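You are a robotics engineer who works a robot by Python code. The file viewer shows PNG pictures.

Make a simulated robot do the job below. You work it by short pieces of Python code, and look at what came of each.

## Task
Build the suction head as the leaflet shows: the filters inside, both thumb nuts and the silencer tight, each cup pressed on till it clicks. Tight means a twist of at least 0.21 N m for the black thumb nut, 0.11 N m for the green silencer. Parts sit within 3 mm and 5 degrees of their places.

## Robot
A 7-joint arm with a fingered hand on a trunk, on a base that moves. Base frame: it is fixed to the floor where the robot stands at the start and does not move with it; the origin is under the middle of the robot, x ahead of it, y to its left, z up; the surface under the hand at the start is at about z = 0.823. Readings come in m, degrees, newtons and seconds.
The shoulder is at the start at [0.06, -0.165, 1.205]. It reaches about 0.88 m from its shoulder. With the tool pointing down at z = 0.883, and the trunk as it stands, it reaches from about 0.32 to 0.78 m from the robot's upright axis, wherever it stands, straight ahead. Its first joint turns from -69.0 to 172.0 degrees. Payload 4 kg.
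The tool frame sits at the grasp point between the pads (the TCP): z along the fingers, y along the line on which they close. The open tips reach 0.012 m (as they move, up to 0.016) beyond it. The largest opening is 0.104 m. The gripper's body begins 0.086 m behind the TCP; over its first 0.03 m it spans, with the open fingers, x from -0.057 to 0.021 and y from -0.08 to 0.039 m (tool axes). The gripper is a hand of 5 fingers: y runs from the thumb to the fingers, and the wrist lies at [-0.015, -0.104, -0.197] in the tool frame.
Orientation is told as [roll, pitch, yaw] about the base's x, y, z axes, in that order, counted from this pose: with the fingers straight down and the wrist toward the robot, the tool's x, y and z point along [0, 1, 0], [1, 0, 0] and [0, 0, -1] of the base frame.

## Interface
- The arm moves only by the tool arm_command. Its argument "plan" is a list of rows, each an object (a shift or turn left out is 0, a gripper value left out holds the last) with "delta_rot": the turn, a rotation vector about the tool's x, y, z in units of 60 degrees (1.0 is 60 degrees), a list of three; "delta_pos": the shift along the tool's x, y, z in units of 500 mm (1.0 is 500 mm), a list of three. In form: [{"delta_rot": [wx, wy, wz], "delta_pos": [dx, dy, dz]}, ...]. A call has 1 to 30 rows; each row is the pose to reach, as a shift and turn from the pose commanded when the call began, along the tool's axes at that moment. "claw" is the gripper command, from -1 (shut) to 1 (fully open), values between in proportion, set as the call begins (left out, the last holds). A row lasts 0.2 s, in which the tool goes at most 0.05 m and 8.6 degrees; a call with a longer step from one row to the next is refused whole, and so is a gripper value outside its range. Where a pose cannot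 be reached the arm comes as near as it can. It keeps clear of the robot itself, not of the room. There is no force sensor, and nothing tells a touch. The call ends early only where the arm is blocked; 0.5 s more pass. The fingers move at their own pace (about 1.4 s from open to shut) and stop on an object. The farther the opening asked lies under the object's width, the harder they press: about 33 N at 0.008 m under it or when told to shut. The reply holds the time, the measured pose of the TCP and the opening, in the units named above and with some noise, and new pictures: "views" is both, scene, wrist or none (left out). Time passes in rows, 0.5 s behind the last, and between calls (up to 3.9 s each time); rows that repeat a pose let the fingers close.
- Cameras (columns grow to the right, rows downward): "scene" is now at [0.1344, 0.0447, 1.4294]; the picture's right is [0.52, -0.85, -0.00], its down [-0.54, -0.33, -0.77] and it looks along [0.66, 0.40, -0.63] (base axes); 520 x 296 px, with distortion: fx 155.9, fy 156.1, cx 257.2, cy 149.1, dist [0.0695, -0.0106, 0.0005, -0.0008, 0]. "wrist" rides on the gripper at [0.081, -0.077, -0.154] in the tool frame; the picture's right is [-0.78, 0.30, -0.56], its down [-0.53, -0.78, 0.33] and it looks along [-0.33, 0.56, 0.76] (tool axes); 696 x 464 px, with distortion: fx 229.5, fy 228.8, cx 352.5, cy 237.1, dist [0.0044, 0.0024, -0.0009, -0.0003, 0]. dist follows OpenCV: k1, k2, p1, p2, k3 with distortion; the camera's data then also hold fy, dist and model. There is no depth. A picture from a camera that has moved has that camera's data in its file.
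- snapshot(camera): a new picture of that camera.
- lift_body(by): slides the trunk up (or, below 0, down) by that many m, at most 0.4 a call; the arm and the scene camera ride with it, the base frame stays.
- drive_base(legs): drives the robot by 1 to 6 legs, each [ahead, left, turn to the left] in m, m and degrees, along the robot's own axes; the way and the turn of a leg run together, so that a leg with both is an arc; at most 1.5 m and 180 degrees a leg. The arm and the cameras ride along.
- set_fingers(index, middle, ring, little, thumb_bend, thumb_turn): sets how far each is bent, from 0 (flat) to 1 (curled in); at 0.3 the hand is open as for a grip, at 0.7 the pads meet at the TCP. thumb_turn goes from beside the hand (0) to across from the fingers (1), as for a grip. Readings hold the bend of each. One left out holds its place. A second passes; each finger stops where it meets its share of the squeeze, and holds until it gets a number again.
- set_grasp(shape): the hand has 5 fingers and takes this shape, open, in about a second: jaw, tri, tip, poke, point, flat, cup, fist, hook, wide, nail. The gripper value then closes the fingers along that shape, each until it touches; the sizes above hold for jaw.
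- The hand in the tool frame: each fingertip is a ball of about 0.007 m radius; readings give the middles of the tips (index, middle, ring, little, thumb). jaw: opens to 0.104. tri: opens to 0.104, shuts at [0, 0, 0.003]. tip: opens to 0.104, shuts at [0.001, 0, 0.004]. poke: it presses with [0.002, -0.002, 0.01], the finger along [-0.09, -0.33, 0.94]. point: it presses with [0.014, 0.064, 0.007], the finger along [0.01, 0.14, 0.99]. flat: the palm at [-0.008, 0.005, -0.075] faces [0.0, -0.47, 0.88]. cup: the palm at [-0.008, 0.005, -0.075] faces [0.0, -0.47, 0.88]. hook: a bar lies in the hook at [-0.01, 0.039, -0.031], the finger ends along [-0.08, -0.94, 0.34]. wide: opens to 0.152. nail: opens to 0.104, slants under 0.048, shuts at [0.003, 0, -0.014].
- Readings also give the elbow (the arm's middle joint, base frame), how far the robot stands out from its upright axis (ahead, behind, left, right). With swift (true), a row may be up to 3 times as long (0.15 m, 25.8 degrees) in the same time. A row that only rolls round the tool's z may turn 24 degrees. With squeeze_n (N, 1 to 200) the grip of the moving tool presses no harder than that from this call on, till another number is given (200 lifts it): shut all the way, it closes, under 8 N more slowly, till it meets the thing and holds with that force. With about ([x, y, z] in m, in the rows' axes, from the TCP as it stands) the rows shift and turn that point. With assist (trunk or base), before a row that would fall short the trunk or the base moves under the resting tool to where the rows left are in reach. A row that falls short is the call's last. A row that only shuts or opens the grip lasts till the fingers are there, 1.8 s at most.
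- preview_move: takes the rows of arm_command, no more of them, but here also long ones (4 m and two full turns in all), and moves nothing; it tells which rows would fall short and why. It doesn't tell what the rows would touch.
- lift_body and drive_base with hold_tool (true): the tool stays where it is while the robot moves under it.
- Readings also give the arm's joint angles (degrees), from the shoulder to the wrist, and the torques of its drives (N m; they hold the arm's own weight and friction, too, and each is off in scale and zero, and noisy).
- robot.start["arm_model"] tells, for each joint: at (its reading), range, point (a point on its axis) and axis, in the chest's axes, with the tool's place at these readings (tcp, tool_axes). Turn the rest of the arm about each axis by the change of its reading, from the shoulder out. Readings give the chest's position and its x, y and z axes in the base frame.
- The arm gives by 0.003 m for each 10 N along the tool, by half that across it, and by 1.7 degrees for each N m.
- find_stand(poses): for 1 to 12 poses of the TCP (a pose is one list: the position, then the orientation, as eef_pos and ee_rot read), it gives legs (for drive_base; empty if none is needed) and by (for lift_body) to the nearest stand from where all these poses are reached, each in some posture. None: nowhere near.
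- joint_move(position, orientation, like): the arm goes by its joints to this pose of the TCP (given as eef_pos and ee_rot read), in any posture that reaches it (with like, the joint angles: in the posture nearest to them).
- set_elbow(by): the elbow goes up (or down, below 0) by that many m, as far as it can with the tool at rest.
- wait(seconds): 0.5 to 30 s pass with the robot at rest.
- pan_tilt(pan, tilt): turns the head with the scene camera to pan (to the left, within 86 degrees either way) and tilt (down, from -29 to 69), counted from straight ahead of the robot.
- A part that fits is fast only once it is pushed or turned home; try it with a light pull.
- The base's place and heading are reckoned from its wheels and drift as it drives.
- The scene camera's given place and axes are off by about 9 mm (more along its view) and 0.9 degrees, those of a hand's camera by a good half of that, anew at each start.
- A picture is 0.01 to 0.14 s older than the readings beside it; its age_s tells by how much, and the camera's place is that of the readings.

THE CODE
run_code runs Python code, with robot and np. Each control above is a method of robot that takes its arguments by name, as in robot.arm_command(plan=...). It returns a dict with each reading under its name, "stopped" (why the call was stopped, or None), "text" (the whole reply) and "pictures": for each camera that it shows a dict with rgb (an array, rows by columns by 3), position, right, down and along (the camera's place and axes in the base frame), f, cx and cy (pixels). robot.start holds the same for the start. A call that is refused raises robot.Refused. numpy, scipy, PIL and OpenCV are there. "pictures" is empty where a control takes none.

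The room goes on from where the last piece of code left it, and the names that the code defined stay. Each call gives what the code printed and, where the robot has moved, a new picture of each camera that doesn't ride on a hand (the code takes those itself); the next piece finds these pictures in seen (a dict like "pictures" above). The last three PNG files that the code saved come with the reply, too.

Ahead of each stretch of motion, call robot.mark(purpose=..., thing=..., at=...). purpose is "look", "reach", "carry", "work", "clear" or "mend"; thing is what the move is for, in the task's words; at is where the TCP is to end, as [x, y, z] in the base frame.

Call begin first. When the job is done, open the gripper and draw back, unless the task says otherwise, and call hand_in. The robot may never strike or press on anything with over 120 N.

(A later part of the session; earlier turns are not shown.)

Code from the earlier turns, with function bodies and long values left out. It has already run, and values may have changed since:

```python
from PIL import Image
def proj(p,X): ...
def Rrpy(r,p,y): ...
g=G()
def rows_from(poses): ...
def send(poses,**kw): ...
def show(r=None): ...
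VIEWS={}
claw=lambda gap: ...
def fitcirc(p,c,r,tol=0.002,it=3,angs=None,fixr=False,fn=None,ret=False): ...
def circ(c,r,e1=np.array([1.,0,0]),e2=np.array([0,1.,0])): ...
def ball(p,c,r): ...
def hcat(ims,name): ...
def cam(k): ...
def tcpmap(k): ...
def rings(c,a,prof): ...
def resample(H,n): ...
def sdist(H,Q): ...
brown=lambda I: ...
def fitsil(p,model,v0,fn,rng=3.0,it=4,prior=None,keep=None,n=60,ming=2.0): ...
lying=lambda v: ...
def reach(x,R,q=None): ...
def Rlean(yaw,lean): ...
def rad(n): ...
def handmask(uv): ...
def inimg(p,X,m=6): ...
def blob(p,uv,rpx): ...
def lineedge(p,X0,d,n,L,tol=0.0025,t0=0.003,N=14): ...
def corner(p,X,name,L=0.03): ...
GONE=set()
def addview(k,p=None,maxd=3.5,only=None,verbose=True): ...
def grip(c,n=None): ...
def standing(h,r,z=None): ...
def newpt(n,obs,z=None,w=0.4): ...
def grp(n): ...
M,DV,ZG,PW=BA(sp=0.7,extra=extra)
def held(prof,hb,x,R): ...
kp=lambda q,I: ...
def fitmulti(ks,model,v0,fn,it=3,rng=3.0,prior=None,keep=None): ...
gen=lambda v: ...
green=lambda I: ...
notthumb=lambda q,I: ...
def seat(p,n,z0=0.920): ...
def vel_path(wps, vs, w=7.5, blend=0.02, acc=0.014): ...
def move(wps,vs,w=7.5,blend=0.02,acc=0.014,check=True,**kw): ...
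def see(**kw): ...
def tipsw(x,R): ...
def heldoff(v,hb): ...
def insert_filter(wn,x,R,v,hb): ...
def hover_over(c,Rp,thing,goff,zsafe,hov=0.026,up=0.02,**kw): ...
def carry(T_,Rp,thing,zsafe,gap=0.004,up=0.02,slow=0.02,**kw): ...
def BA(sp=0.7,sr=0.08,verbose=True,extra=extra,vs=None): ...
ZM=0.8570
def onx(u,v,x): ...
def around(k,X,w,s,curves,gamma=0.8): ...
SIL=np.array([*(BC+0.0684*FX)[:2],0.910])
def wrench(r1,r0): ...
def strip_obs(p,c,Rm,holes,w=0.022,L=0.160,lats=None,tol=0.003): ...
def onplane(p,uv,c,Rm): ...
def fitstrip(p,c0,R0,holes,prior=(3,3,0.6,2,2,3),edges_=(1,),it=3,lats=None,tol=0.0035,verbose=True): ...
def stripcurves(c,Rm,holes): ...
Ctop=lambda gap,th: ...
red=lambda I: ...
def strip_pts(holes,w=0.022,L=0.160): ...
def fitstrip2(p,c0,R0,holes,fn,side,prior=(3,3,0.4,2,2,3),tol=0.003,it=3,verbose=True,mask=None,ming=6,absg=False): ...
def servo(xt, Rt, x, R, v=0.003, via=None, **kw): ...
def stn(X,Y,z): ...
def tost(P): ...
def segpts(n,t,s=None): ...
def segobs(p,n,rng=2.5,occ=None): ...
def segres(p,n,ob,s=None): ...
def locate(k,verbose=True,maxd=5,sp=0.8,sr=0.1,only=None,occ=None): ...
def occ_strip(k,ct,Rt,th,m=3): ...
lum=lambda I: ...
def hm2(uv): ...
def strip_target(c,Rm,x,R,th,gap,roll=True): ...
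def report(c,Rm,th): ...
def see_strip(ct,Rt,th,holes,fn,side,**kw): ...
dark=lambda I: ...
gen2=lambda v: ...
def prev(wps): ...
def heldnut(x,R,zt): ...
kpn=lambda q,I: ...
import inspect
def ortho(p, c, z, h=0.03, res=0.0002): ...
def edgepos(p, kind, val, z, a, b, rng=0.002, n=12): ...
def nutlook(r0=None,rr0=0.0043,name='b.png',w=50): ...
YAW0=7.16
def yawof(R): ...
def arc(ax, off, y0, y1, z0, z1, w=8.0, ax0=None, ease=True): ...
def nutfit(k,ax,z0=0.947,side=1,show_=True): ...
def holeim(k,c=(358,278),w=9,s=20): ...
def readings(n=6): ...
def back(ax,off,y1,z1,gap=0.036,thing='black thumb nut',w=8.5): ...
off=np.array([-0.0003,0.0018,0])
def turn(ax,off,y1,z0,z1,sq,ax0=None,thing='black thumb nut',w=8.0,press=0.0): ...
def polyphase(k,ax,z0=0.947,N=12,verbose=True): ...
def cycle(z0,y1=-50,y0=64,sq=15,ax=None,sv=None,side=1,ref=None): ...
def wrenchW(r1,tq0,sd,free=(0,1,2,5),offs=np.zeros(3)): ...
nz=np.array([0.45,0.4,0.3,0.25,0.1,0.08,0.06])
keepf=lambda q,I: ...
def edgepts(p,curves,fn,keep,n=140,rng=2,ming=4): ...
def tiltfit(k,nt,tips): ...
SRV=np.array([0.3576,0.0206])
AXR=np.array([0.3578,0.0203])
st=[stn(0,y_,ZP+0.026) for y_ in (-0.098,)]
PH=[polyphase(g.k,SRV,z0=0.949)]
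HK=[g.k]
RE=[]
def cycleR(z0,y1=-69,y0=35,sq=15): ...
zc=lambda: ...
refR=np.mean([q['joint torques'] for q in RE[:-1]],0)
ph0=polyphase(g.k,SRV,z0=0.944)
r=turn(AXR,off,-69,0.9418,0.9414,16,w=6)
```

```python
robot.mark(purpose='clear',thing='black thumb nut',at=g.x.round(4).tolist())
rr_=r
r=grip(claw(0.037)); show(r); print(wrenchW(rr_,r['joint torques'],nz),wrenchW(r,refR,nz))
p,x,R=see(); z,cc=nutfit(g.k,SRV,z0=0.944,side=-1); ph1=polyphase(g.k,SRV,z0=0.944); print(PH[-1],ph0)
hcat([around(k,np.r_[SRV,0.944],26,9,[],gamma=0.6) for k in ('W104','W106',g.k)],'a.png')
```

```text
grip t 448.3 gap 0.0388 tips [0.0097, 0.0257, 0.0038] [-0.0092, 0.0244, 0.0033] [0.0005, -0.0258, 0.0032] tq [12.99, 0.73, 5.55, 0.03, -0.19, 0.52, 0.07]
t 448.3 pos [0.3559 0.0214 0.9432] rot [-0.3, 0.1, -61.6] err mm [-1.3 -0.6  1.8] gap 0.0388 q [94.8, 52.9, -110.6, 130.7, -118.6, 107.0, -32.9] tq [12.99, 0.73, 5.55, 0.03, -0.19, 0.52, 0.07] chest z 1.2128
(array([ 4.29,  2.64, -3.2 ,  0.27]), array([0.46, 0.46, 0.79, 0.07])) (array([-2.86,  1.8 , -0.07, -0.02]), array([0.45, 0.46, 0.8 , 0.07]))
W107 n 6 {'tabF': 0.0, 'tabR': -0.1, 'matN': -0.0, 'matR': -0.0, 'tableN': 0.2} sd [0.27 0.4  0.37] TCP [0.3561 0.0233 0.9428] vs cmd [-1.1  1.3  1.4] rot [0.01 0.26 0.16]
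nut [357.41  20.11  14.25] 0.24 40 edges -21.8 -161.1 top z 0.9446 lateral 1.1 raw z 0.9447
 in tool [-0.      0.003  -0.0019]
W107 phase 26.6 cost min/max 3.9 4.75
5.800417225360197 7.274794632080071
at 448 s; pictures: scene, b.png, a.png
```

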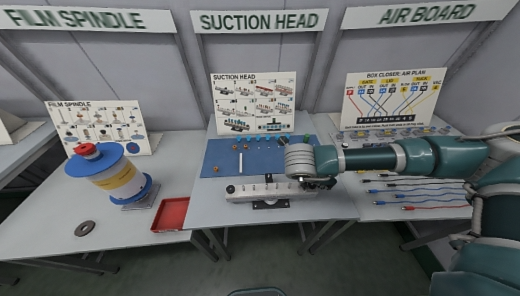

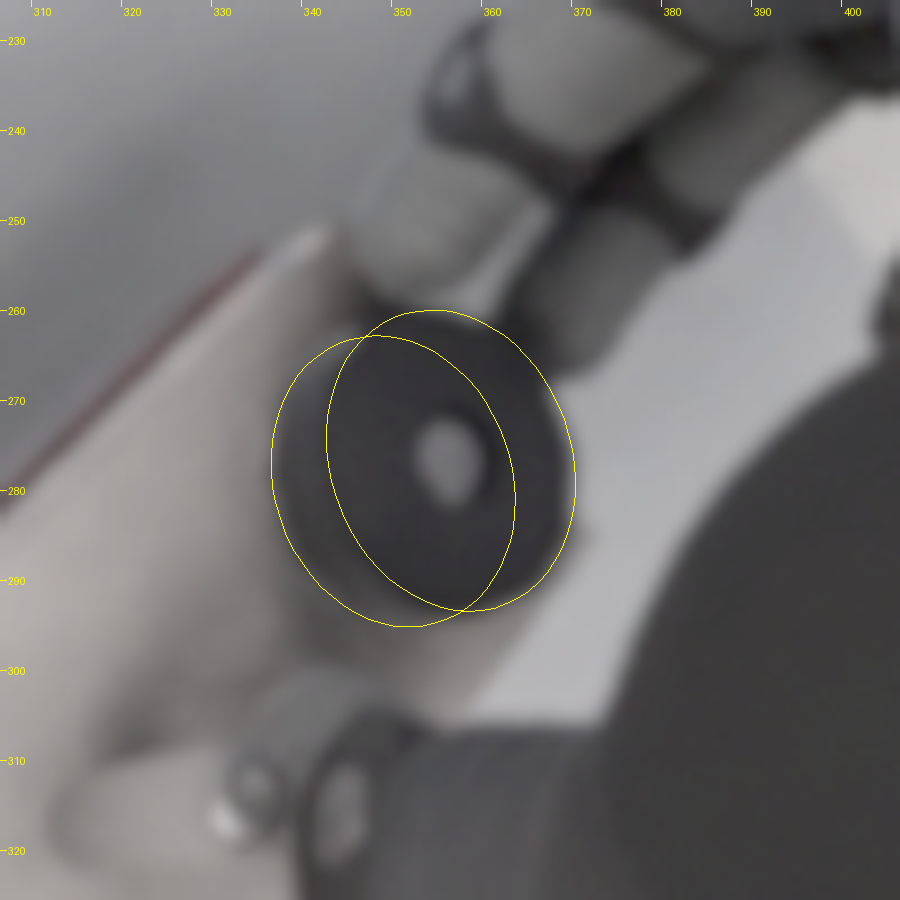

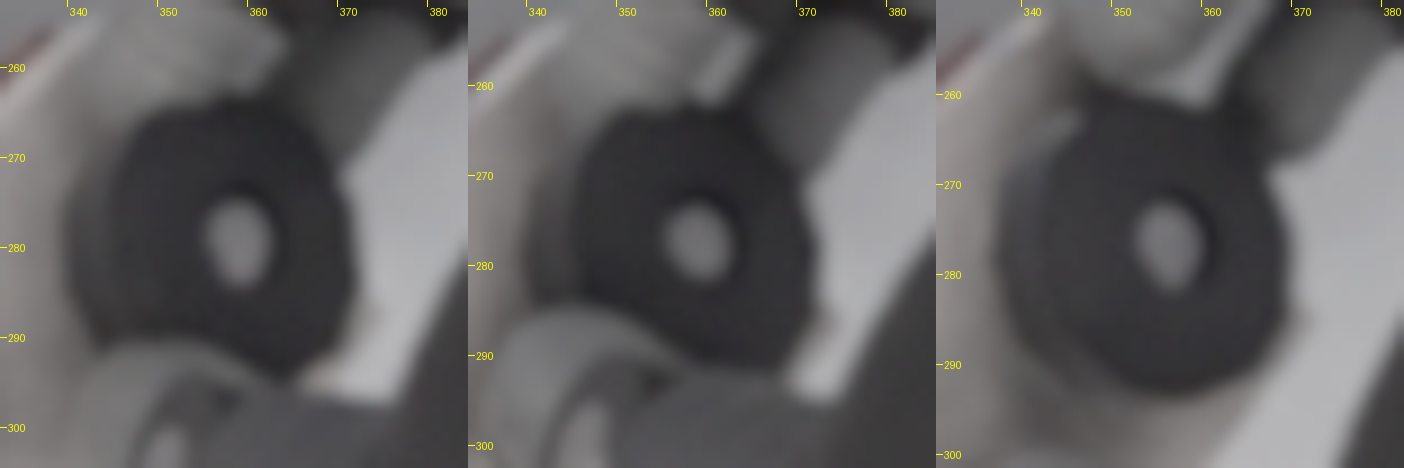

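```python
AXR2=np.array([0.3579,0.0198]); r_free=r
r=back(AXR2,off,-43,0.9416)
p,x,R=see(); z,cc=nutfit(g.k,SRV,z0=0.944,side=-1,show_=False); ph0=polyphase(g.k,SRV,z0=0.944)
r=turn(AXR2,off,-69,0.9416,0.9414,24,w=5)
print(wrenchW(r,refR,nz),wrenchW(r,r_free['joint torques'],nz),wrenchW(r,refR,nz,free=(0,1,2,3,4,5)))
p,x,R=see(); z,cc=nutfit(g.k,SRV,z0=0.944,side=-1); ph1=polyphase(g.k,SRV,z0=0.944)
```

```text
t 450.0 pos [0.3562 0.0209 0.942 ] rot [-0.5, 0.0, -35.8] err mm [-0.4 -0.2  0.4] gap 0.0371 q [97.3, 61.0, -115.0, 137.7, -132.8, 95.7, -56.6] tq [12.42, 0.26, 5.29, 0.73, -0.5, 0.25, 0.05] chest z 1.2128
W108 n 7 {'baseN': 0.1, 'tabF': -0.1, 'tabR': -0.2, 'matN': 0.1, 'matR': -0.0, 'tableN': 0.2} sd [0.31 0.33 0.26] TCP [0.3558 0.0221 0.9425] vs cmd [-0.8  1.   0.9] rot [-0.42  0.35 -0.63]
nut [357.68  20.09  14.3 ] 0.12 45 edges -22.7 -160.3 top z 0.9451 lateral -0.1 raw z 0.9447
 in tool [ 0.0001  0.0021 -0.0026]
W108 phase 27.2 cost min/max 2.51 3.44
t 453.5 pos [0.3584 0.0224 0.9426] rot [0.0, -0.1, -61.1] err mm [1.1 0.9 1.2] gap 0.0195 q [98.0, 52.5, -113.3, 131.4, -117.7, 105.8, -32.5] tq [12.94, 0.4, 5.12, 1.03, 0.95, 0.59, 0.16] chest z 1.208
  tips [0.0099, 0.0165, 0.0031] [-0.0086, 0.0177, 0.0038] [-0.0058, -0.0159, 0.0018]
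(array([ 1.98, -0.22, -1.67,  0.33]), array([0.46, 0.46, 0.8 , 0.07])) (array([ 4.85, -1.96, -1.58,  0.35]), array([0.46, 0.46, 0.8 , 0.07])) (array([ 2.57,  1.35, -2.17, -0.37,  0.1 ,  0.18]), array([0.94, 1.45, 0.99, 0.33, 0.21, 0.16]))
W109 n 6 {'tabF': 0.0, 'tabR': -0.1, 'matN': -0.0, 'matR': 0.0, 'tableN': 0.5} sd [0.32 0.41 0.42] TCP [0.3576 0.0233 0.9424] vs cmd [0.3 1.7 1. ] rot [-0.01 -0.16  0.79]
nut [357.48  19.91  14.36] 0.22 28 edges -21.0 -162.3 top z 0.9438 lateral 2.1 raw z 0.9449
 in tool [-0.0018  0.003  -0.0014]
W109 phase 22.6 cost min/max 2.76 4.06
at 454 s; pictures: scene, b.png
```

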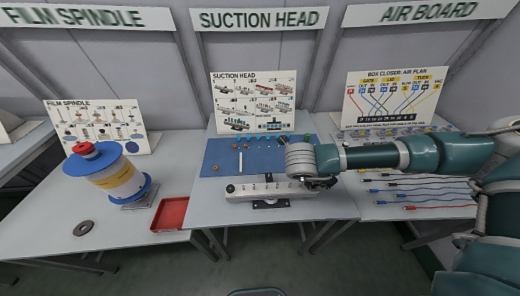

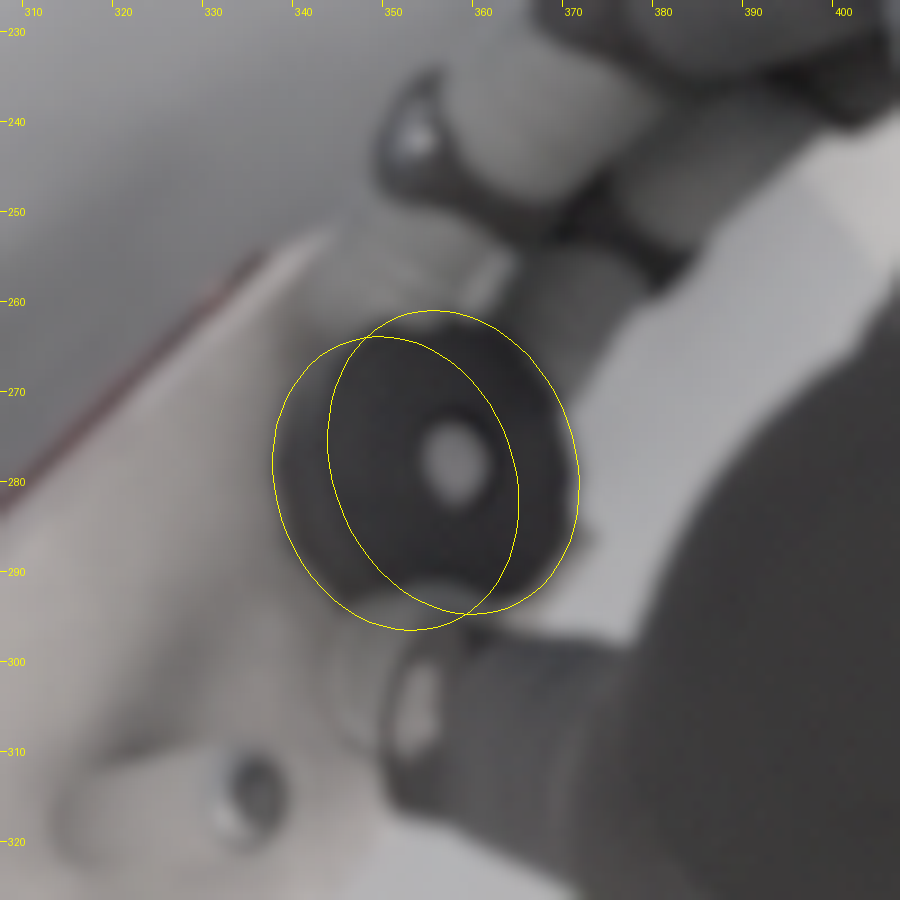

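```python
P=arc(AXR2,off,yawof(g.R),-75,g.x[2],g.x[2],w=3,ease=False)
robot.mark(purpose='work',thing='black thumb nut',at=P[-1][0].round(4).tolist())
r=send(P); show(r); print(r['fingertips'][0],r['fingertips'][1],r['fingertips'][4])
print(wrenchW(r,refR,nz),wrenchW(r,r_free['joint torques'],nz))
p,x,R=see(); z,cc=nutfit(g.k,SRV,z0=0.944,side=-1); ph1=polyphase(g.k,SRV,z0=0.944)
print('stem in tool',R.T@(st[0]-x))
Image.fromarray(p['rgb']).resize((1392,928),Image.BICUBIC).save('a.png')
```

```text
t 454.4 pos [0.3601 0.0235 0.9423] rot [0.3, -0.2, -67.0] err mm [2.6 1.9 0.9] gap 0.02 q [100.5, 50.2, -115.9, 129.2, -113.1, 105.5, -26.5] tq [11.68, 0.03, 4.18, 1.69, 1.83, 0.7, 0.09] chest z 1.2078
[0.0088, 0.0154, 0.0044] [-0.0098, 0.0191, 0.0043] [0.0054, -0.0146, 0.0016]
(array([ 5.42, -0.31, -0.8 ,  0.42]), array([0.44, 0.47, 0.79, 0.07])) (array([ 8.28, -2.08, -0.74,  0.44]), array([0.44, 0.47, 0.79, 0.07]))
W110 n 6 {'tabF': 0.0, 'tabR': -0.1, 'matN': -0.1, 'matR': -0.1, 'tableN': 0.2} sd [0.3  0.39 0.37] TCP [0.3596 0.0238 0.9424] vs cmd [2.1 2.2 1. ] rot [-0.05 -0.26  0.83]
nut [357.73  19.87  14.28] 0.22 17 edges -22.8 -161.4 top z 0.9439 lateral -0.1 raw z 0.9448
 in tool [-0.0033  0.003  -0.0015]
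W110 phase 19.4 cost min/max 2.24 2.87
stem in tool [ 0.009  -0.0395 -0.0129]
at 454 s; pictures: scene, b.png, a.png
```

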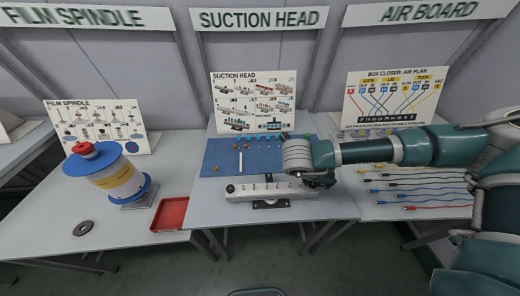

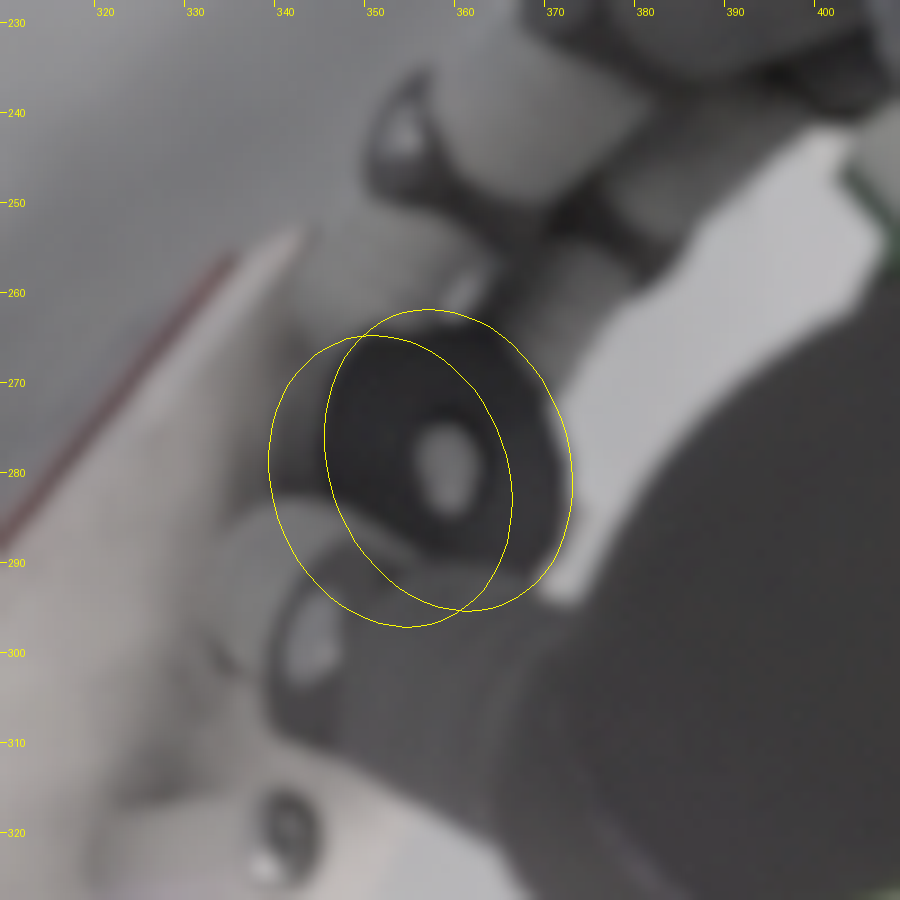

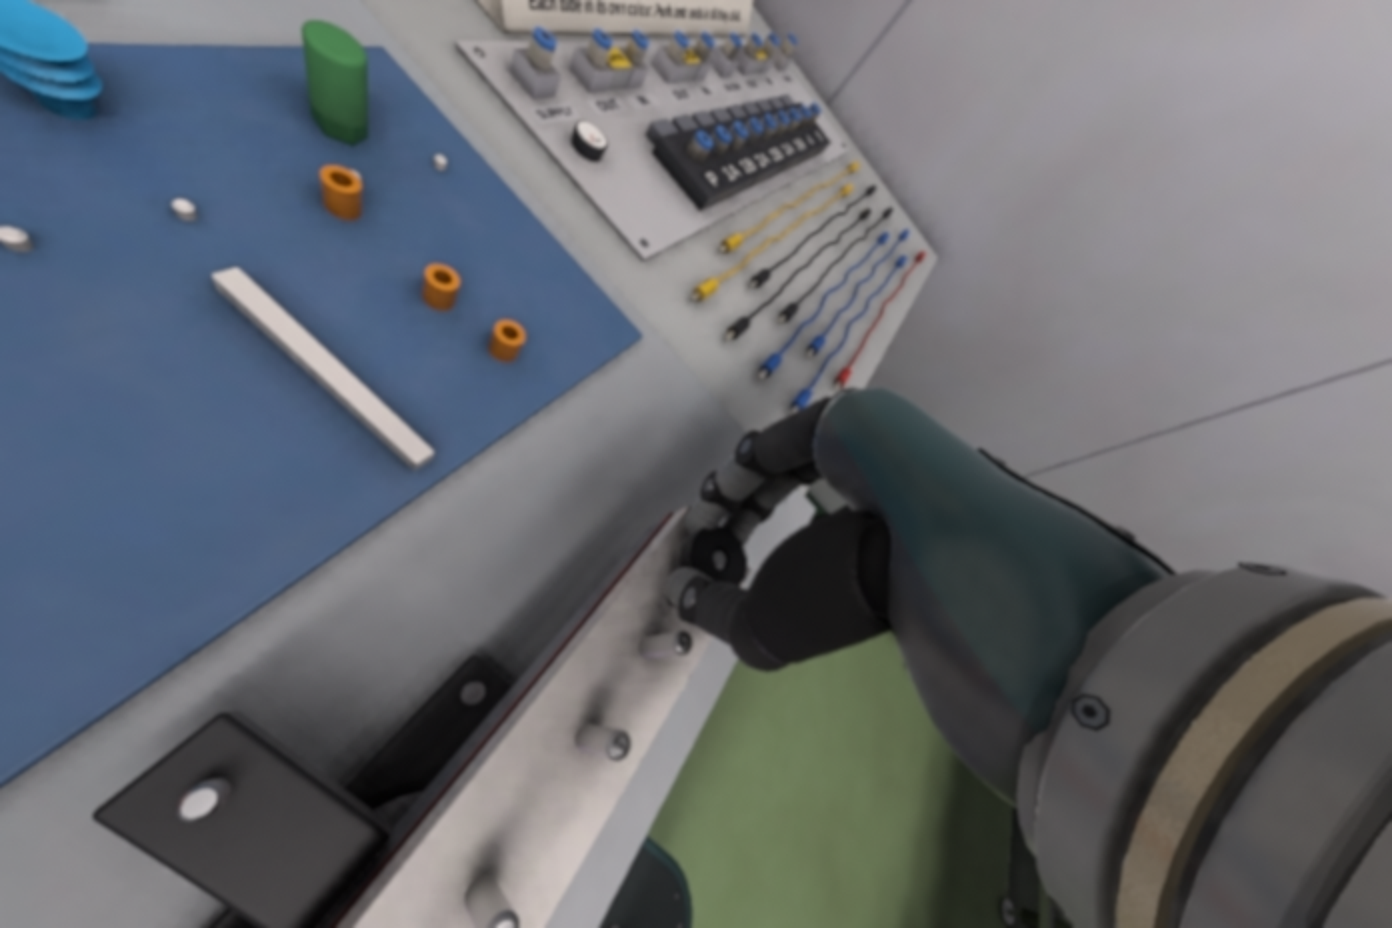

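```python
print([k for k in PW], SIL)
S0=np.array([0.6618,-0.0196,ZM])
ks=[k for k in VIEWS if k.startswith('W')]
good=[]
for k in ks:
    p=cam(k); X=S0+[0,0,0.022]; d=X-p['position']
    if d@p['along']<0.05: continue
    uv=proj(p,X)
    if 25<uv[0,0]<670 and 25<uv[0,1]<440 and not hm2(uv)[0]: good.append((round(np.linalg.norm(d),3),k))
good.sort(); print(good[:12])
hcat([around(k,S0+[0,0,0.022],40,5,standing(0.0435,0.012)([S0[0]*1e3,S0[1]*1e3]),gamma=0.7) for k in ['W110','W104','W89','W105']],'a.png')
hcat([around(k,np.r_[SIL[:2],0.905],30,6,rings(np.r_[SIL[:2],0.899],[0,0,1],[(0,0.004),(0.011,0.004)]),gamma=0.7) for k in ['W110','W104','W105','W85']],'b.png')
```

```text
['nut1', 'nut2', 'sl1', 'sl2', 'f1', 'plL', 'plR', 'gasL', 'plFL', 'plNL', 'plFR', 'gasFL', 'matFL', 'st1', 'st2', 'st3', 'st4', 'st5', 'st6', 'peg1', 'peg2', 'peg3', 'peg5', 'peg6', 'cup1', 'cup2', 'cup3', 'green', 'sl3', 'f2', 'lfBL', 'lfTR', 'peg4', 'peg8', 'cup4', 'cup5', 'cup6', 'sl4', 'sl5', 'gasR', 'gas3', 'gasFR', 'gasNR', 'matNR', 'matFR', 'lfBR', 'plNR', 'well2', 'well3', 'well1', 'gas1', 'gas2', 'sl6', 'gasNL'] [0.408  0.1695 0.91  ]
[(np.float64(0.193), 'W18'), (np.float64(0.193), 'W19'), (np.float64(0.211), 'W7'), (np.float64(0.211), 'W8'), (np.float64(0.214), 'W17'), (np.float64(0.222), 'W10'), (np.float64(0.233), 'W9'), (np.float64(0.242), 'W11'), (np.float64(0.242), 'W12'), (np.float64(0.258), 'W6'), (np.float64(0.26), 'W5'), (np.float64(0.266), 'W4')]
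at 454 s; pictures: a.png, b.png
```

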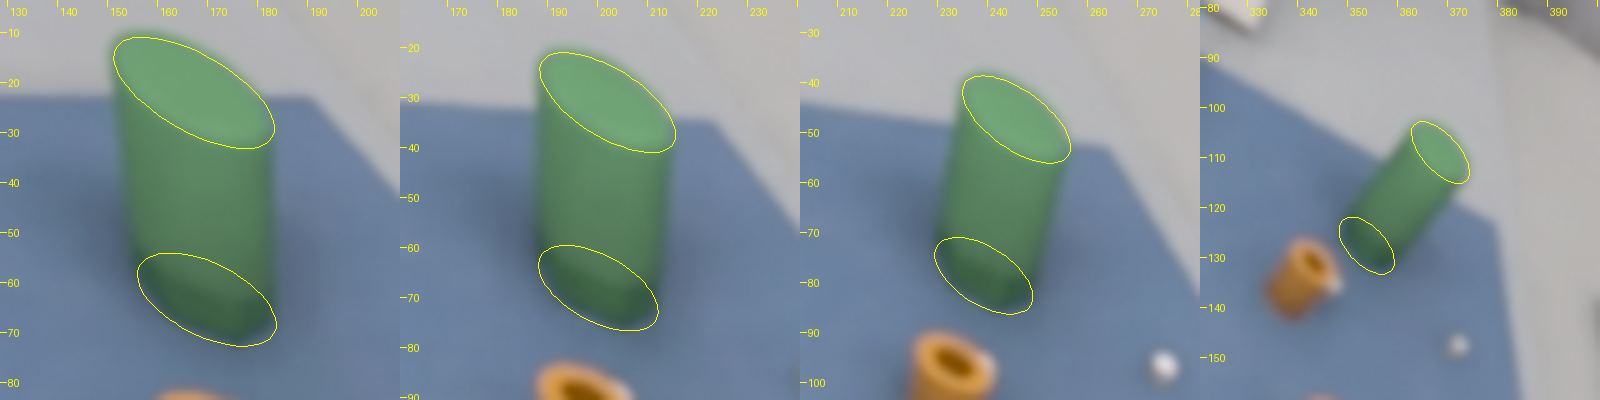

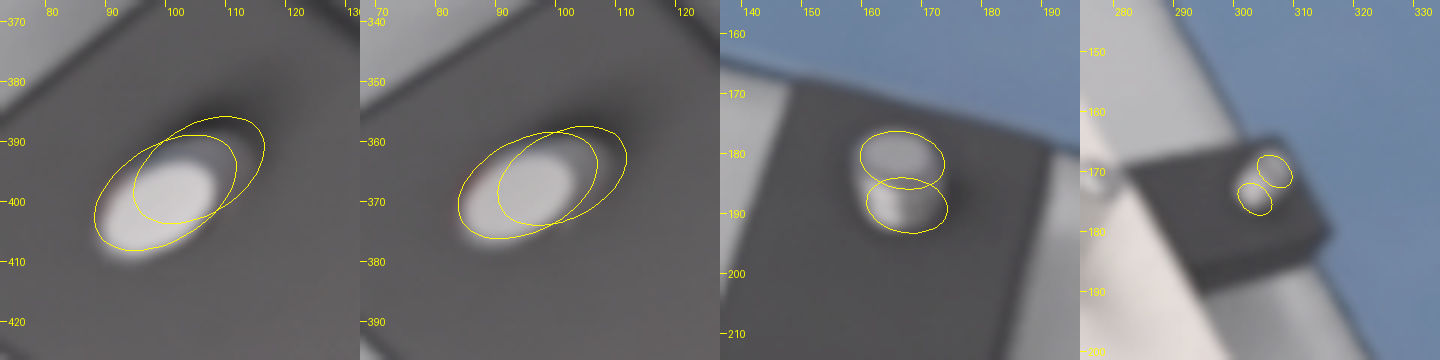

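```python
print({k:PW[k] for k in ('green','lfBR','lfTR','lfBL')})
obs=[]
for k in ['W110','W109','W107','W106','W104','W89','W108','W105']:
    p=cam(k); c0=np.array([0.4074,0.1695,0.910])
    o=fitcirc(p,c0,0.0035,tol=0.0015)
    print(k,o); obs.append((p['position'],o[0]))
A=np.zeros((3,3)); b=np.zeros(3)
for pc,c in obs:
    d=(c-pc)/np.linalg.norm(c-pc); Pm=np.eye(3)-np.outer(d,d); A+=Pm; b+=Pm@pc
print(np.linalg.solve(A,b),tost(np.linalg.solve(A,b)))
```

```text
{'green': array([ 0.663 , -0.0197,  0.8999]), 'lfBR': array([0.7512, 0.0337, 0.8446]), 'lfTR': array([0.8844, 0.0537, 1.1167]), 'lfBL': array([0.6875, 0.4499, 0.8548])}
W110 (array([0.4073, 0.1703, 0.91  ]), np.float64(0.0031466291305595707), np.float64(0.04699442660118826), 48)
W109 (array([0.4074, 0.1703, 0.91  ]), np.float64(0.0031368955178349813), np.float64(0.027491656503325374), 48)
W107 (array([0.4075, 0.1703, 0.91  ]), np.float64(0.0031259576866053676), np.float64(0.05413586297845136), 48)
W106 (array([0.4075, 0.1703, 0.91  ]), np.float64(0.0031373842259109813), np.float64(0.039727049170580835), 48)
W104 (array([0.4075, 0.1703, 0.91  ]), np.float64(0.0031631712624157057), np.float64(0.0636798043466113), 48)
W89 (array([0.4077, 0.1703, 0.91  ]), np.float64(0.003166931109505763), np.float64(0.050416985984320845), 48)
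W108 (array([0.4072, 0.1698, 0.91  ]), np.float64(0.004118868407722527), np.float64(0.13151652265009067), 43)
W105 (array([0.4077, 0.1699, 0.91  ]), np.float64(0.003829209951947128), np.float64(0.17383675162946843), 39)
[0.4074 0.1701 0.9104] [0.0679 0.0007 0.9104]
at 454 s; pictures: none, as the robot has not moved
```

```python
_ep=edgepts
def edgepts(p,curves,fn,rng=2.0,keep=None,n=60,ming=2.0):
    if callable(rng): rng,keep,n,ming=2.0,rng,140,4
    return _ep(p,curves,fn,keep if keep is not None else (lambda q,I:True),n=n,rng=rng,ming=ming)
SIL=np.array([0.4074,0.1701,0.9104])
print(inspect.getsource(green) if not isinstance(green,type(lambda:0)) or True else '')
modS=lambda v:rings([v[0]*1e-3,v[1]*1e-3,ZM],[0,0,1],[(0.009,v[3]*1e-3),(v[2]*1e-3,v[3]*1e-3)])
for ks in (['W18','W7','W17','W10','W9','W11'],['W104','W89','W105','W108','W18','W7','W17']):
    v,res,n=fitmulti(ks,modS,[662,-19.6,43,12],green,keep=lambda q,I:True); print(v,res,n)
hcat([around(k,S0+[0,0,0.022],36,5,modS(v),gamma=0.7) for k in ['W18','W7','W17','W9']],'a.png')
q=np.array(g.r['joint angles'])
T0=np.r_[SIL[:2],0.945]
for ys in ([45,20,0,-30,-60,-90,-120,-150,-180],):
    P=[(g.x+[0,0,0.06],g.R),(np.array([0.662,-0.02,0.93]),Rrpy(0,0,YAW0-20)),(np.r_[SIL[:2],1.0],Rrpy(0,0,YAW0+45))]+[(T0,Rrpy(0,0,YAW0+y_)) for y_ in ys]
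    print(robot.preview_move(plan=rows_from(P[:8]))['text'][:300])
    for y_ in ys:
        o=reach(T0,Rrpy(0,0,YAW0+y_),q if y_!=45 else [100,55,-112,125,-115,45,-140]); q=o[0]; print(y_,np.round(o[0],0),o[1:])
```

```text
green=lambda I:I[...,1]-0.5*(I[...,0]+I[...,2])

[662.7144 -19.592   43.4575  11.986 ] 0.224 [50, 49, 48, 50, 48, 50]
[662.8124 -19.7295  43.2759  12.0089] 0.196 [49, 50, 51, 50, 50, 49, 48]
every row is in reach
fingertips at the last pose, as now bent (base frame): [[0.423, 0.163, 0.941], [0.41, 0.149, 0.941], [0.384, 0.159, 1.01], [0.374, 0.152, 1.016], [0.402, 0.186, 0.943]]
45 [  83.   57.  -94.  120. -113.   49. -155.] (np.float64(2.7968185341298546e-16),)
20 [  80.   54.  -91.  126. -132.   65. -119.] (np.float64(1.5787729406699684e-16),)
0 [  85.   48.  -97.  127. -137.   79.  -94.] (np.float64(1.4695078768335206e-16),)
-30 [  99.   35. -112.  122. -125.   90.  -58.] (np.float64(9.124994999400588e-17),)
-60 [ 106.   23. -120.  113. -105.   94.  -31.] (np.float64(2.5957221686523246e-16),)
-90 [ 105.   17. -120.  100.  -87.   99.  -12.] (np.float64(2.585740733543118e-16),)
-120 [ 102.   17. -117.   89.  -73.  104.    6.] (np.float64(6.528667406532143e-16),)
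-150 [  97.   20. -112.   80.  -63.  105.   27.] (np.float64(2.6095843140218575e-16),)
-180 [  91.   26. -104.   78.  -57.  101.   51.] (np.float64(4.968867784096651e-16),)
at 454 s; pictures: scene, a.png
```

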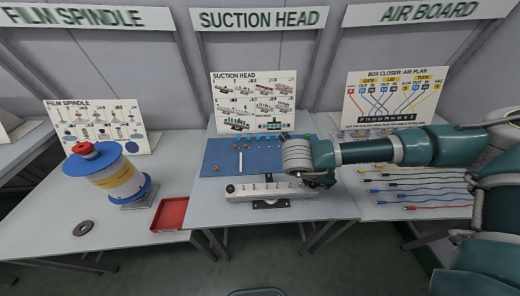

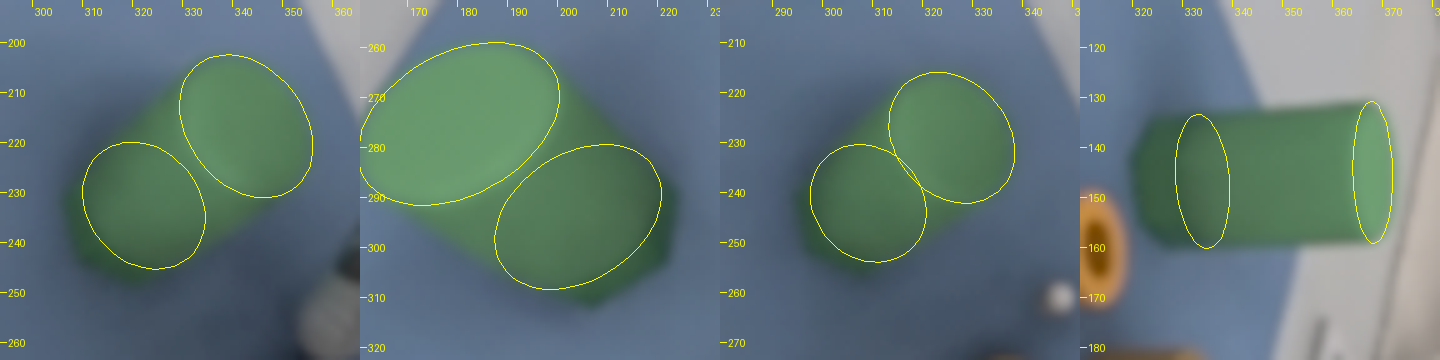

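```python
robot.mark(purpose='clear',thing='black thumb nut',at=(g.x+[0,0,0.03]).round(4).tolist())
grip(claw(0.034),12)
GS=np.array([0.6628,-0.0197,0.9005]); Rp=Rrpy(0,0,YAW0-20); goff=np.array([0,0.0012,-0.0025])
T_=GS-Rp@goff; robot.mark(purpose='reach',thing='green silencer',at=T_.round(4).tolist())
r=move([(g.x+[0,0,0.016],Rrpy(0,0,YAW0-71)),(g.x+[0.004,0,0.036],Rrpy(0,0,YAW0-66)),(np.r_[T_[:2]-[0.03,0],0.965],Rp),(T_+[0,0,0.028],Rp)],[0.008,0.02,0.045,0.016],blend=[0.002,0.015,0.03])
p,x,R=see()
modS=lambda v:rings([v[0]*1e-3,v[1]*1e-3,ZM],[0,0,1],[(0.009,0.012),(0.0435,0.012)])
v,res,n=fitsil(p,modS,GS[:2]*1e3,green,keep=lambda q,I:True); print(v,res,n)
c=np.r_[v*1e-3,0.9005]; tp=tipsw(x,R); T_=c-Rp@goff
cv=modS(v)+[(ball(p,t+T_-x,0.007),'red') for t in (tp[0],tp[1],tp[4])]
around(g.k,c,70,7,cv,gamma=0.7).save('b.png'); print(r['fingertips'])
```

```text
grip t 455.9 gap 0.0341 tips [0.0085, 0.0238, 0.0045] [-0.0094, 0.0243, 0.0035] [-0.0003, -0.025, 0.0021] tq [13.7, -0.46, 5.39, -0.63, -0.21, 0.43, 0.07]
t 459.2 pos [ 0.6624 -0.0191  0.9268] rot [-0.3, 0.1, -12.9] err mm [0.8 0.3 0.8] gap 0.0341 q [95.7, 43.3, -115.1, 70.8, -113.4, 49.3, -117.1] tq [20.02, 0.55, 6.71, -2.16, -0.34, -0.53, 0.11] chest z 1.208
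W111 n 7 {'matR': -0.0} sd [0.36 0.32 0.25] TCP [ 0.661  -0.0182  0.9266] vs cmd [-0.6  1.3  0.6] rot [-0.27  0.17 -0.06]
[662.7049 -19.4126] 0.10708800970104448 51
[[0.0082, 0.0238, 0.004], [-0.0094, 0.0243, 0.0035], [-0.025, -0.0068, -0.056], [-0.0367, -0.008, -0.0612], [-0.0003, -0.025, 0.0021]]
at 459 s; pictures: scene, b.png
```

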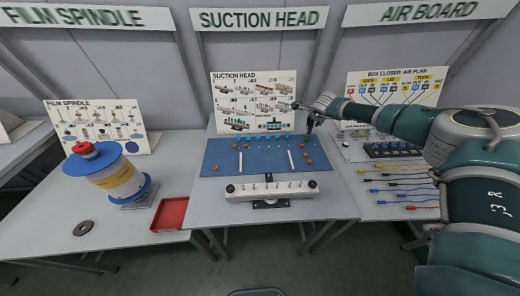

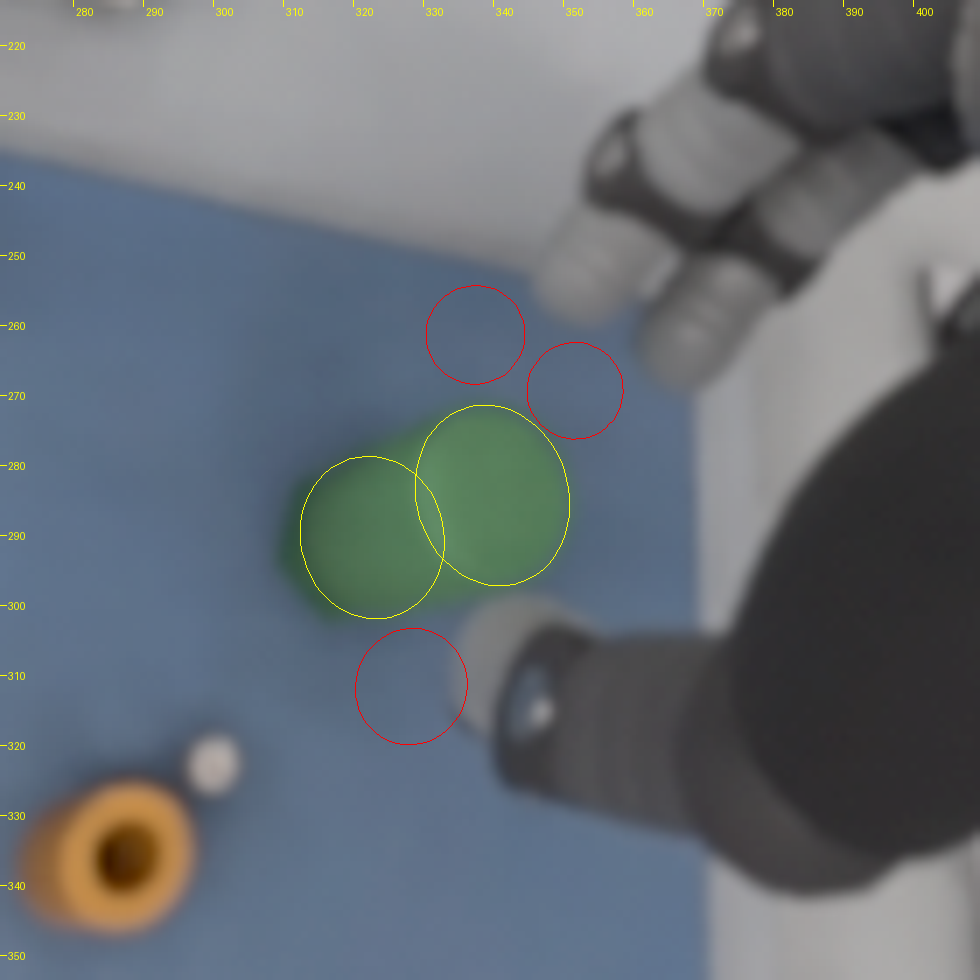

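```python
goff=np.array([-0.0006,0.0013,-0.0025]); T_=c-Rp@goff
r=servo(T_,Rp,x,R,v=0.006)
GONE.add('green')
grip(-1,12)
p,x,R=see()
ZT=(R.T@(c-x))[2]; print('top in tool',R.T@(c-x))
def heldS(x,R,zt): return lambda v:rings(x+R@np.array([v[0]*1e-3,v[1]*1e-3,zt]),-R@np.array([np.radians(v[2]),np.radians(v[3]),1]),[(-0.0345,0.012),(0,0.012)])
def keepS(p,x,R):
    tu=[proj(p,t)[0] for t in [tipsw(x,R)[i] for i in (0,1,4)]]
    return lambda q,I: min(np.linalg.norm(q-t) for t in tu)>10.5 and q[0]>316 and not (q[1]>290 and q[0]>336)
v,res,n=fitsil(p,heldS(x,R,ZT),[-0.6,1.3,0,0],green,prior=[3,3,5,5],keep=keepS(p,x,R)); print(v,res,n)
around(g.k,c-[0,0,0.015],45,10,heldS(x,R,ZT)(v),gamma=0.7).save('b.png')
```

```text
t 461.0 pos [ 0.6625 -0.0188  0.898 ] rot [0.4, -0.2, -13.0] err mm [0.3 1.  0.6] gap 0.0341 q [92.6, 42.6, -115.3, 69.2, -115.3, 46.1, -115.2] tq [20.16, 0.5, 6.42, -2.12, -0.35, -0.4, 0.05] chest z 1.208
grip t 462.1 gap 0.0161 tips [0.0088, 0.0132, 0.0043] [-0.0094, 0.0151, 0.0039] [0.0, -0.0195, 0.0032] tq [20.07, 0.83, 6.1, -1.84, -0.23, -0.44, 0.06]
W112 n 6 {'matR': -0.1} sd [0.34 0.33 0.21] TCP [ 0.6623 -0.0182  0.8979] vs cmd [0.1 1.6 0.5] rot [ 0.04 -0.03 -0.1 ]
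top in tool [-0.0011  0.0007 -0.0026]
[-1.656  -0.0857  5.7664 -9.9479] 0.2388795168017097 28
at 462 s; pictures: scene, b.png
```

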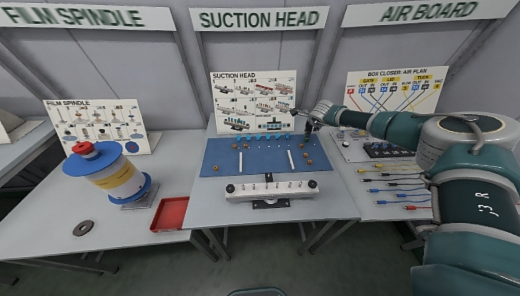

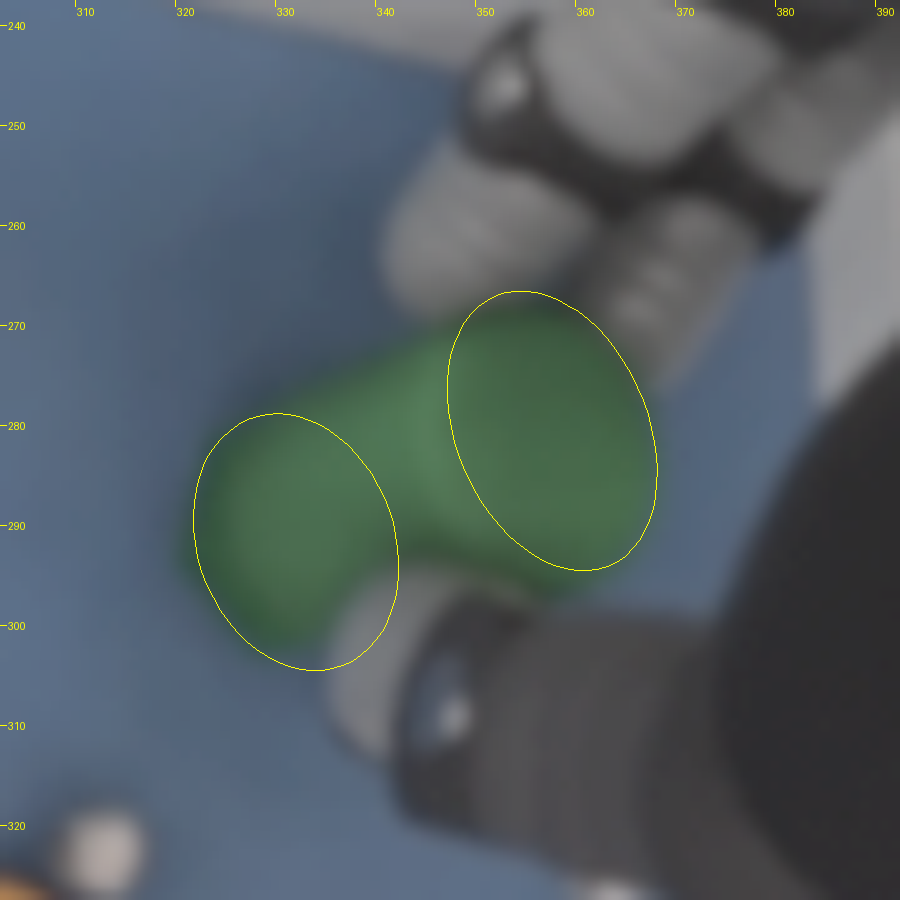

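```python
def silmodel(top,a,ph,rh,H=0.0435,hc=0.0345,e0=np.array([1.,0,0])):
    # top centre, a = axis pointing down, ph = hex phase (deg)
    a=a/np.linalg.norm(a); e1=e0-a*(e0@a); e1/=np.linalg.norm(e1); e2=np.cross(-a,e1); an=np.radians(ph+60*np.arange(7))
    hexa=lambda h:top+h*a+rh*(np.cos(an)[:,None]*e1+np.sin(an)[:,None]*e2)
    return [circ(top,0.012,e1,e2),circ(top+hc*a,0.012,e1,e2),hexa(hc),hexa(H)]
best=[]
for ph in (0,15,30,45):
    m=lambda v:silmodel(np.array([v[0]*1e-3,v[1]*1e-3,ZM+v[4]*1e-3]),np.array([0,0,-1.]),v[2],v[3]*1e-3,H=v[4]*1e-3,hc=v[4]*1e-3-0.008)
    v,res,n=fitmulti(['W18','W7','W17','W10','W9','W111','W104','W110'],m,[662.7,-19.6,ph,11.5,43.5],green); best.append((res,v)); print(v,res,n)
v=min(best,key=lambda t:t[0])[1]; VS=v
hcat([around(k,S0+[0,0,0.022],36,5,m(v),gamma=0.7) for k in ['W18','W7','W111','W9']],'a.png')
```

```text
[662.7147 -19.6319  -5.2405  11.9974  43.5139] 0.204 [60, 60, 60, 55, 60, 60, 60, 60]
[662.7147 -19.6334  -5.0693  11.9982  43.5116] 0.207 [60, 60, 60, 55, 60, 60, 60, 60]
[662.7291 -19.6392  56.1903  12.0079  43.5011] 0.209 [60, 60, 60, 55, 60, 60, 60, 60]
[662.721  -19.634   56.1599  12.0076  43.5083] 0.209 [60, 60, 60, 55, 60, 60, 60, 60]
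at 462 s; pictures: a.png
```

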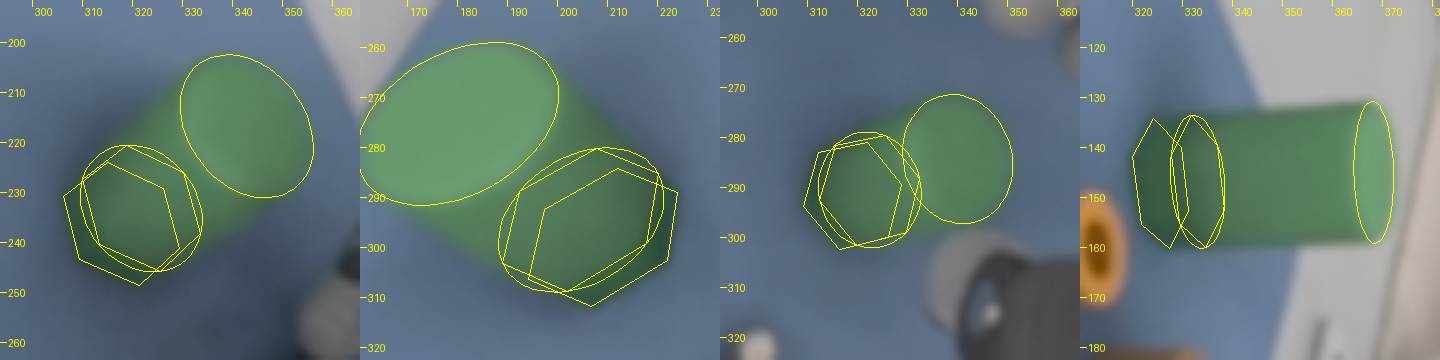

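```python
def heldS(x,R,zt): return lambda v:silmodel(x+R@np.array([v[0]*1e-3,v[1]*1e-3,zt]),R@np.array([np.radians(v[2]),np.radians(v[3]),1]),v[4],0.012,hc=0.0355,e0=R[:,1])
def fitS(k,v0,zt,name='b.png'):
    p=cam(k); x,R=tcpmap(k); tu=[proj(p,t)[0] for t in [tipsw(x,R)[i] for i in (0,1,4)]]
    keep=lambda q,I: min(np.linalg.norm(q-t) for t in tu)>10.5 and not (q[1]>290 and 334<q[0]<359)
    v,res,n=fitsil(p,heldS(x,R,zt),v0,green,prior=[3,3,6,6,15],keep=keep,n=90)
    foot=np.array([v[0]*1e-3,v[1]*1e-3,zt])+0.0435*np.array([np.radians(v[2]),np.radians(v[3]),1])
    print('silencer',v.round(2),round(res,2),n,'foot in tool',foot,'world',x+R@foot)
    around(k,x-[0,0,0.015],45,10,heldS(x,R,zt)(v),gamma=0.7).save(name); return v,foot
vS,foot=fitS(g.k,[-1,-1.5,0,3,-5.2+12.9],ZT)
```

```text
silencer [-0.87 -2.07 -0.5  -0.1   5.38] 0.16 50 foot in tool [-0.0013 -0.0021  0.0409] world [ 0.6601 -0.0187  0.857 ]
at 462 s; pictures: b.png
```

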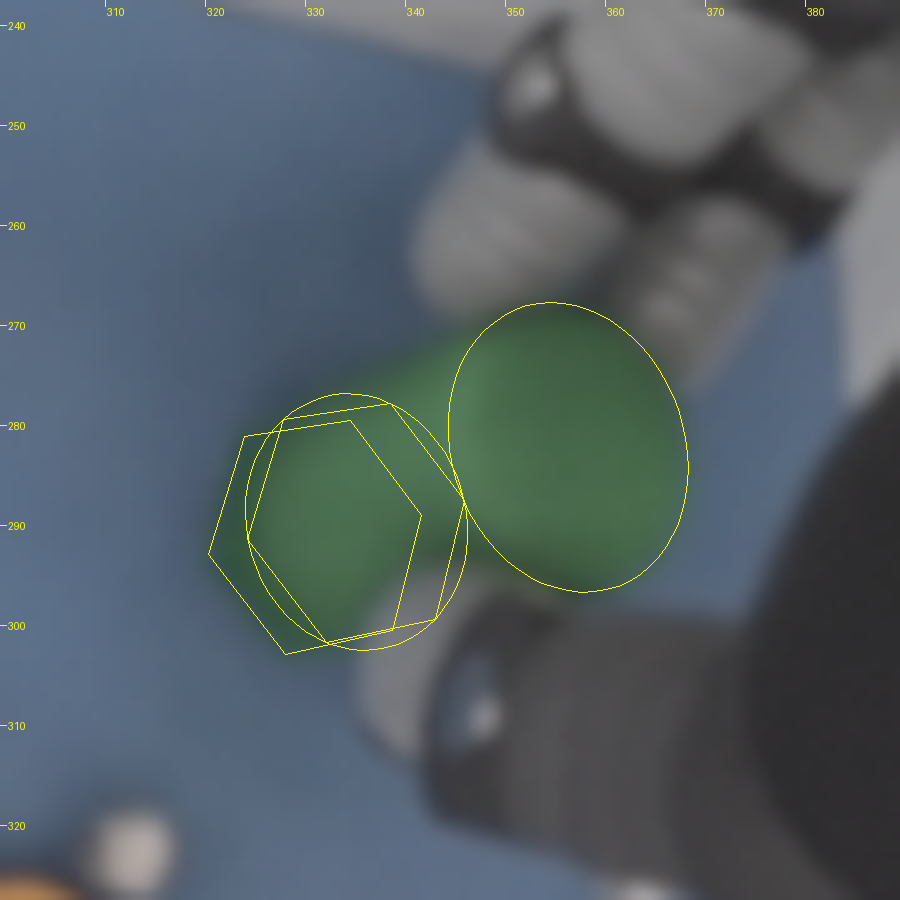

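```python
Rn=Rrpy(0,0,YAW0+45)
T_=SIL-[0,0,0.005]-Rn@foot
robot.mark(purpose='carry',thing='green silencer',at=T_.round(4).tolist())
H=T_+[0,0,0.034]
r=move([(g.x+[0,0,0.016],g.R),(np.r_[g.x[:2],0.965],g.R),(H+[0,0,0.012],Rn),(H,Rn)],[0.008,0.025,0.04,0.008],blend=[0.001,0.035,0.01])
p,x,R=see()
vS,foot=fitS(g.k,vS,ZT); print(r['fingertips'])
o=fitcirc(p,SIL,0.0035,tol=0.0015); print(o)
around(g.k,SIL,30,14,[(circ(SIL,0.0035),'red'),(circ(np.r_[SIL[:2],0.899],0.004),'red')],gamma=0.7).save('a.png')
```

```text
t 465.9 pos [0.4054 0.1733 0.9808] rot [0.1, 0.1, 52.1] err mm [-2.3  0.7  0.5] gap 0.0154 q [104.7, 54.7, -113.6, 121.3, -106.4, 42.1, -150.3] tq [14.67, -1.03, 6.83, -1.56, -0.06, -0.82, 0.12] chest z 1.2101
W113 n 3 {'baseN': -0.0, 'baseL': 0.1, 'baseR': -0.1, 'tabR': -0.2, 'matN': 0.5, 'matL': 0.1, 'matR': -0.1, 'tableN': -0.2, 'bodyNb': -0.1} sd [0.32 0.38 0.36] TCP [0.4063 0.1735 0.9804] vs cmd [-1.4  0.9  0.1] rot [ 0.1   0.33 -0.06]
silencer [-1.03 -0.02  1.93 -1.43  3.04] 0.08 47 foot in tool [ 0.0004 -0.0011  0.0409] world [0.405  0.1729 0.9395]
[[0.0091, 0.0131, 0.0036], [-0.0094, 0.0151, 0.0039], [-0.0247, -0.0043, -0.0662], [-0.0365, -0.0058, -0.0707], [0.0009, -0.0184, 0.0033]]
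(array([0.4072, 0.1691, 0.9104]), np.float64(0.003658091869391079), np.float64(0.06402060120384812), 40)
at 466 s; pictures: scene, b.png, a.png
```

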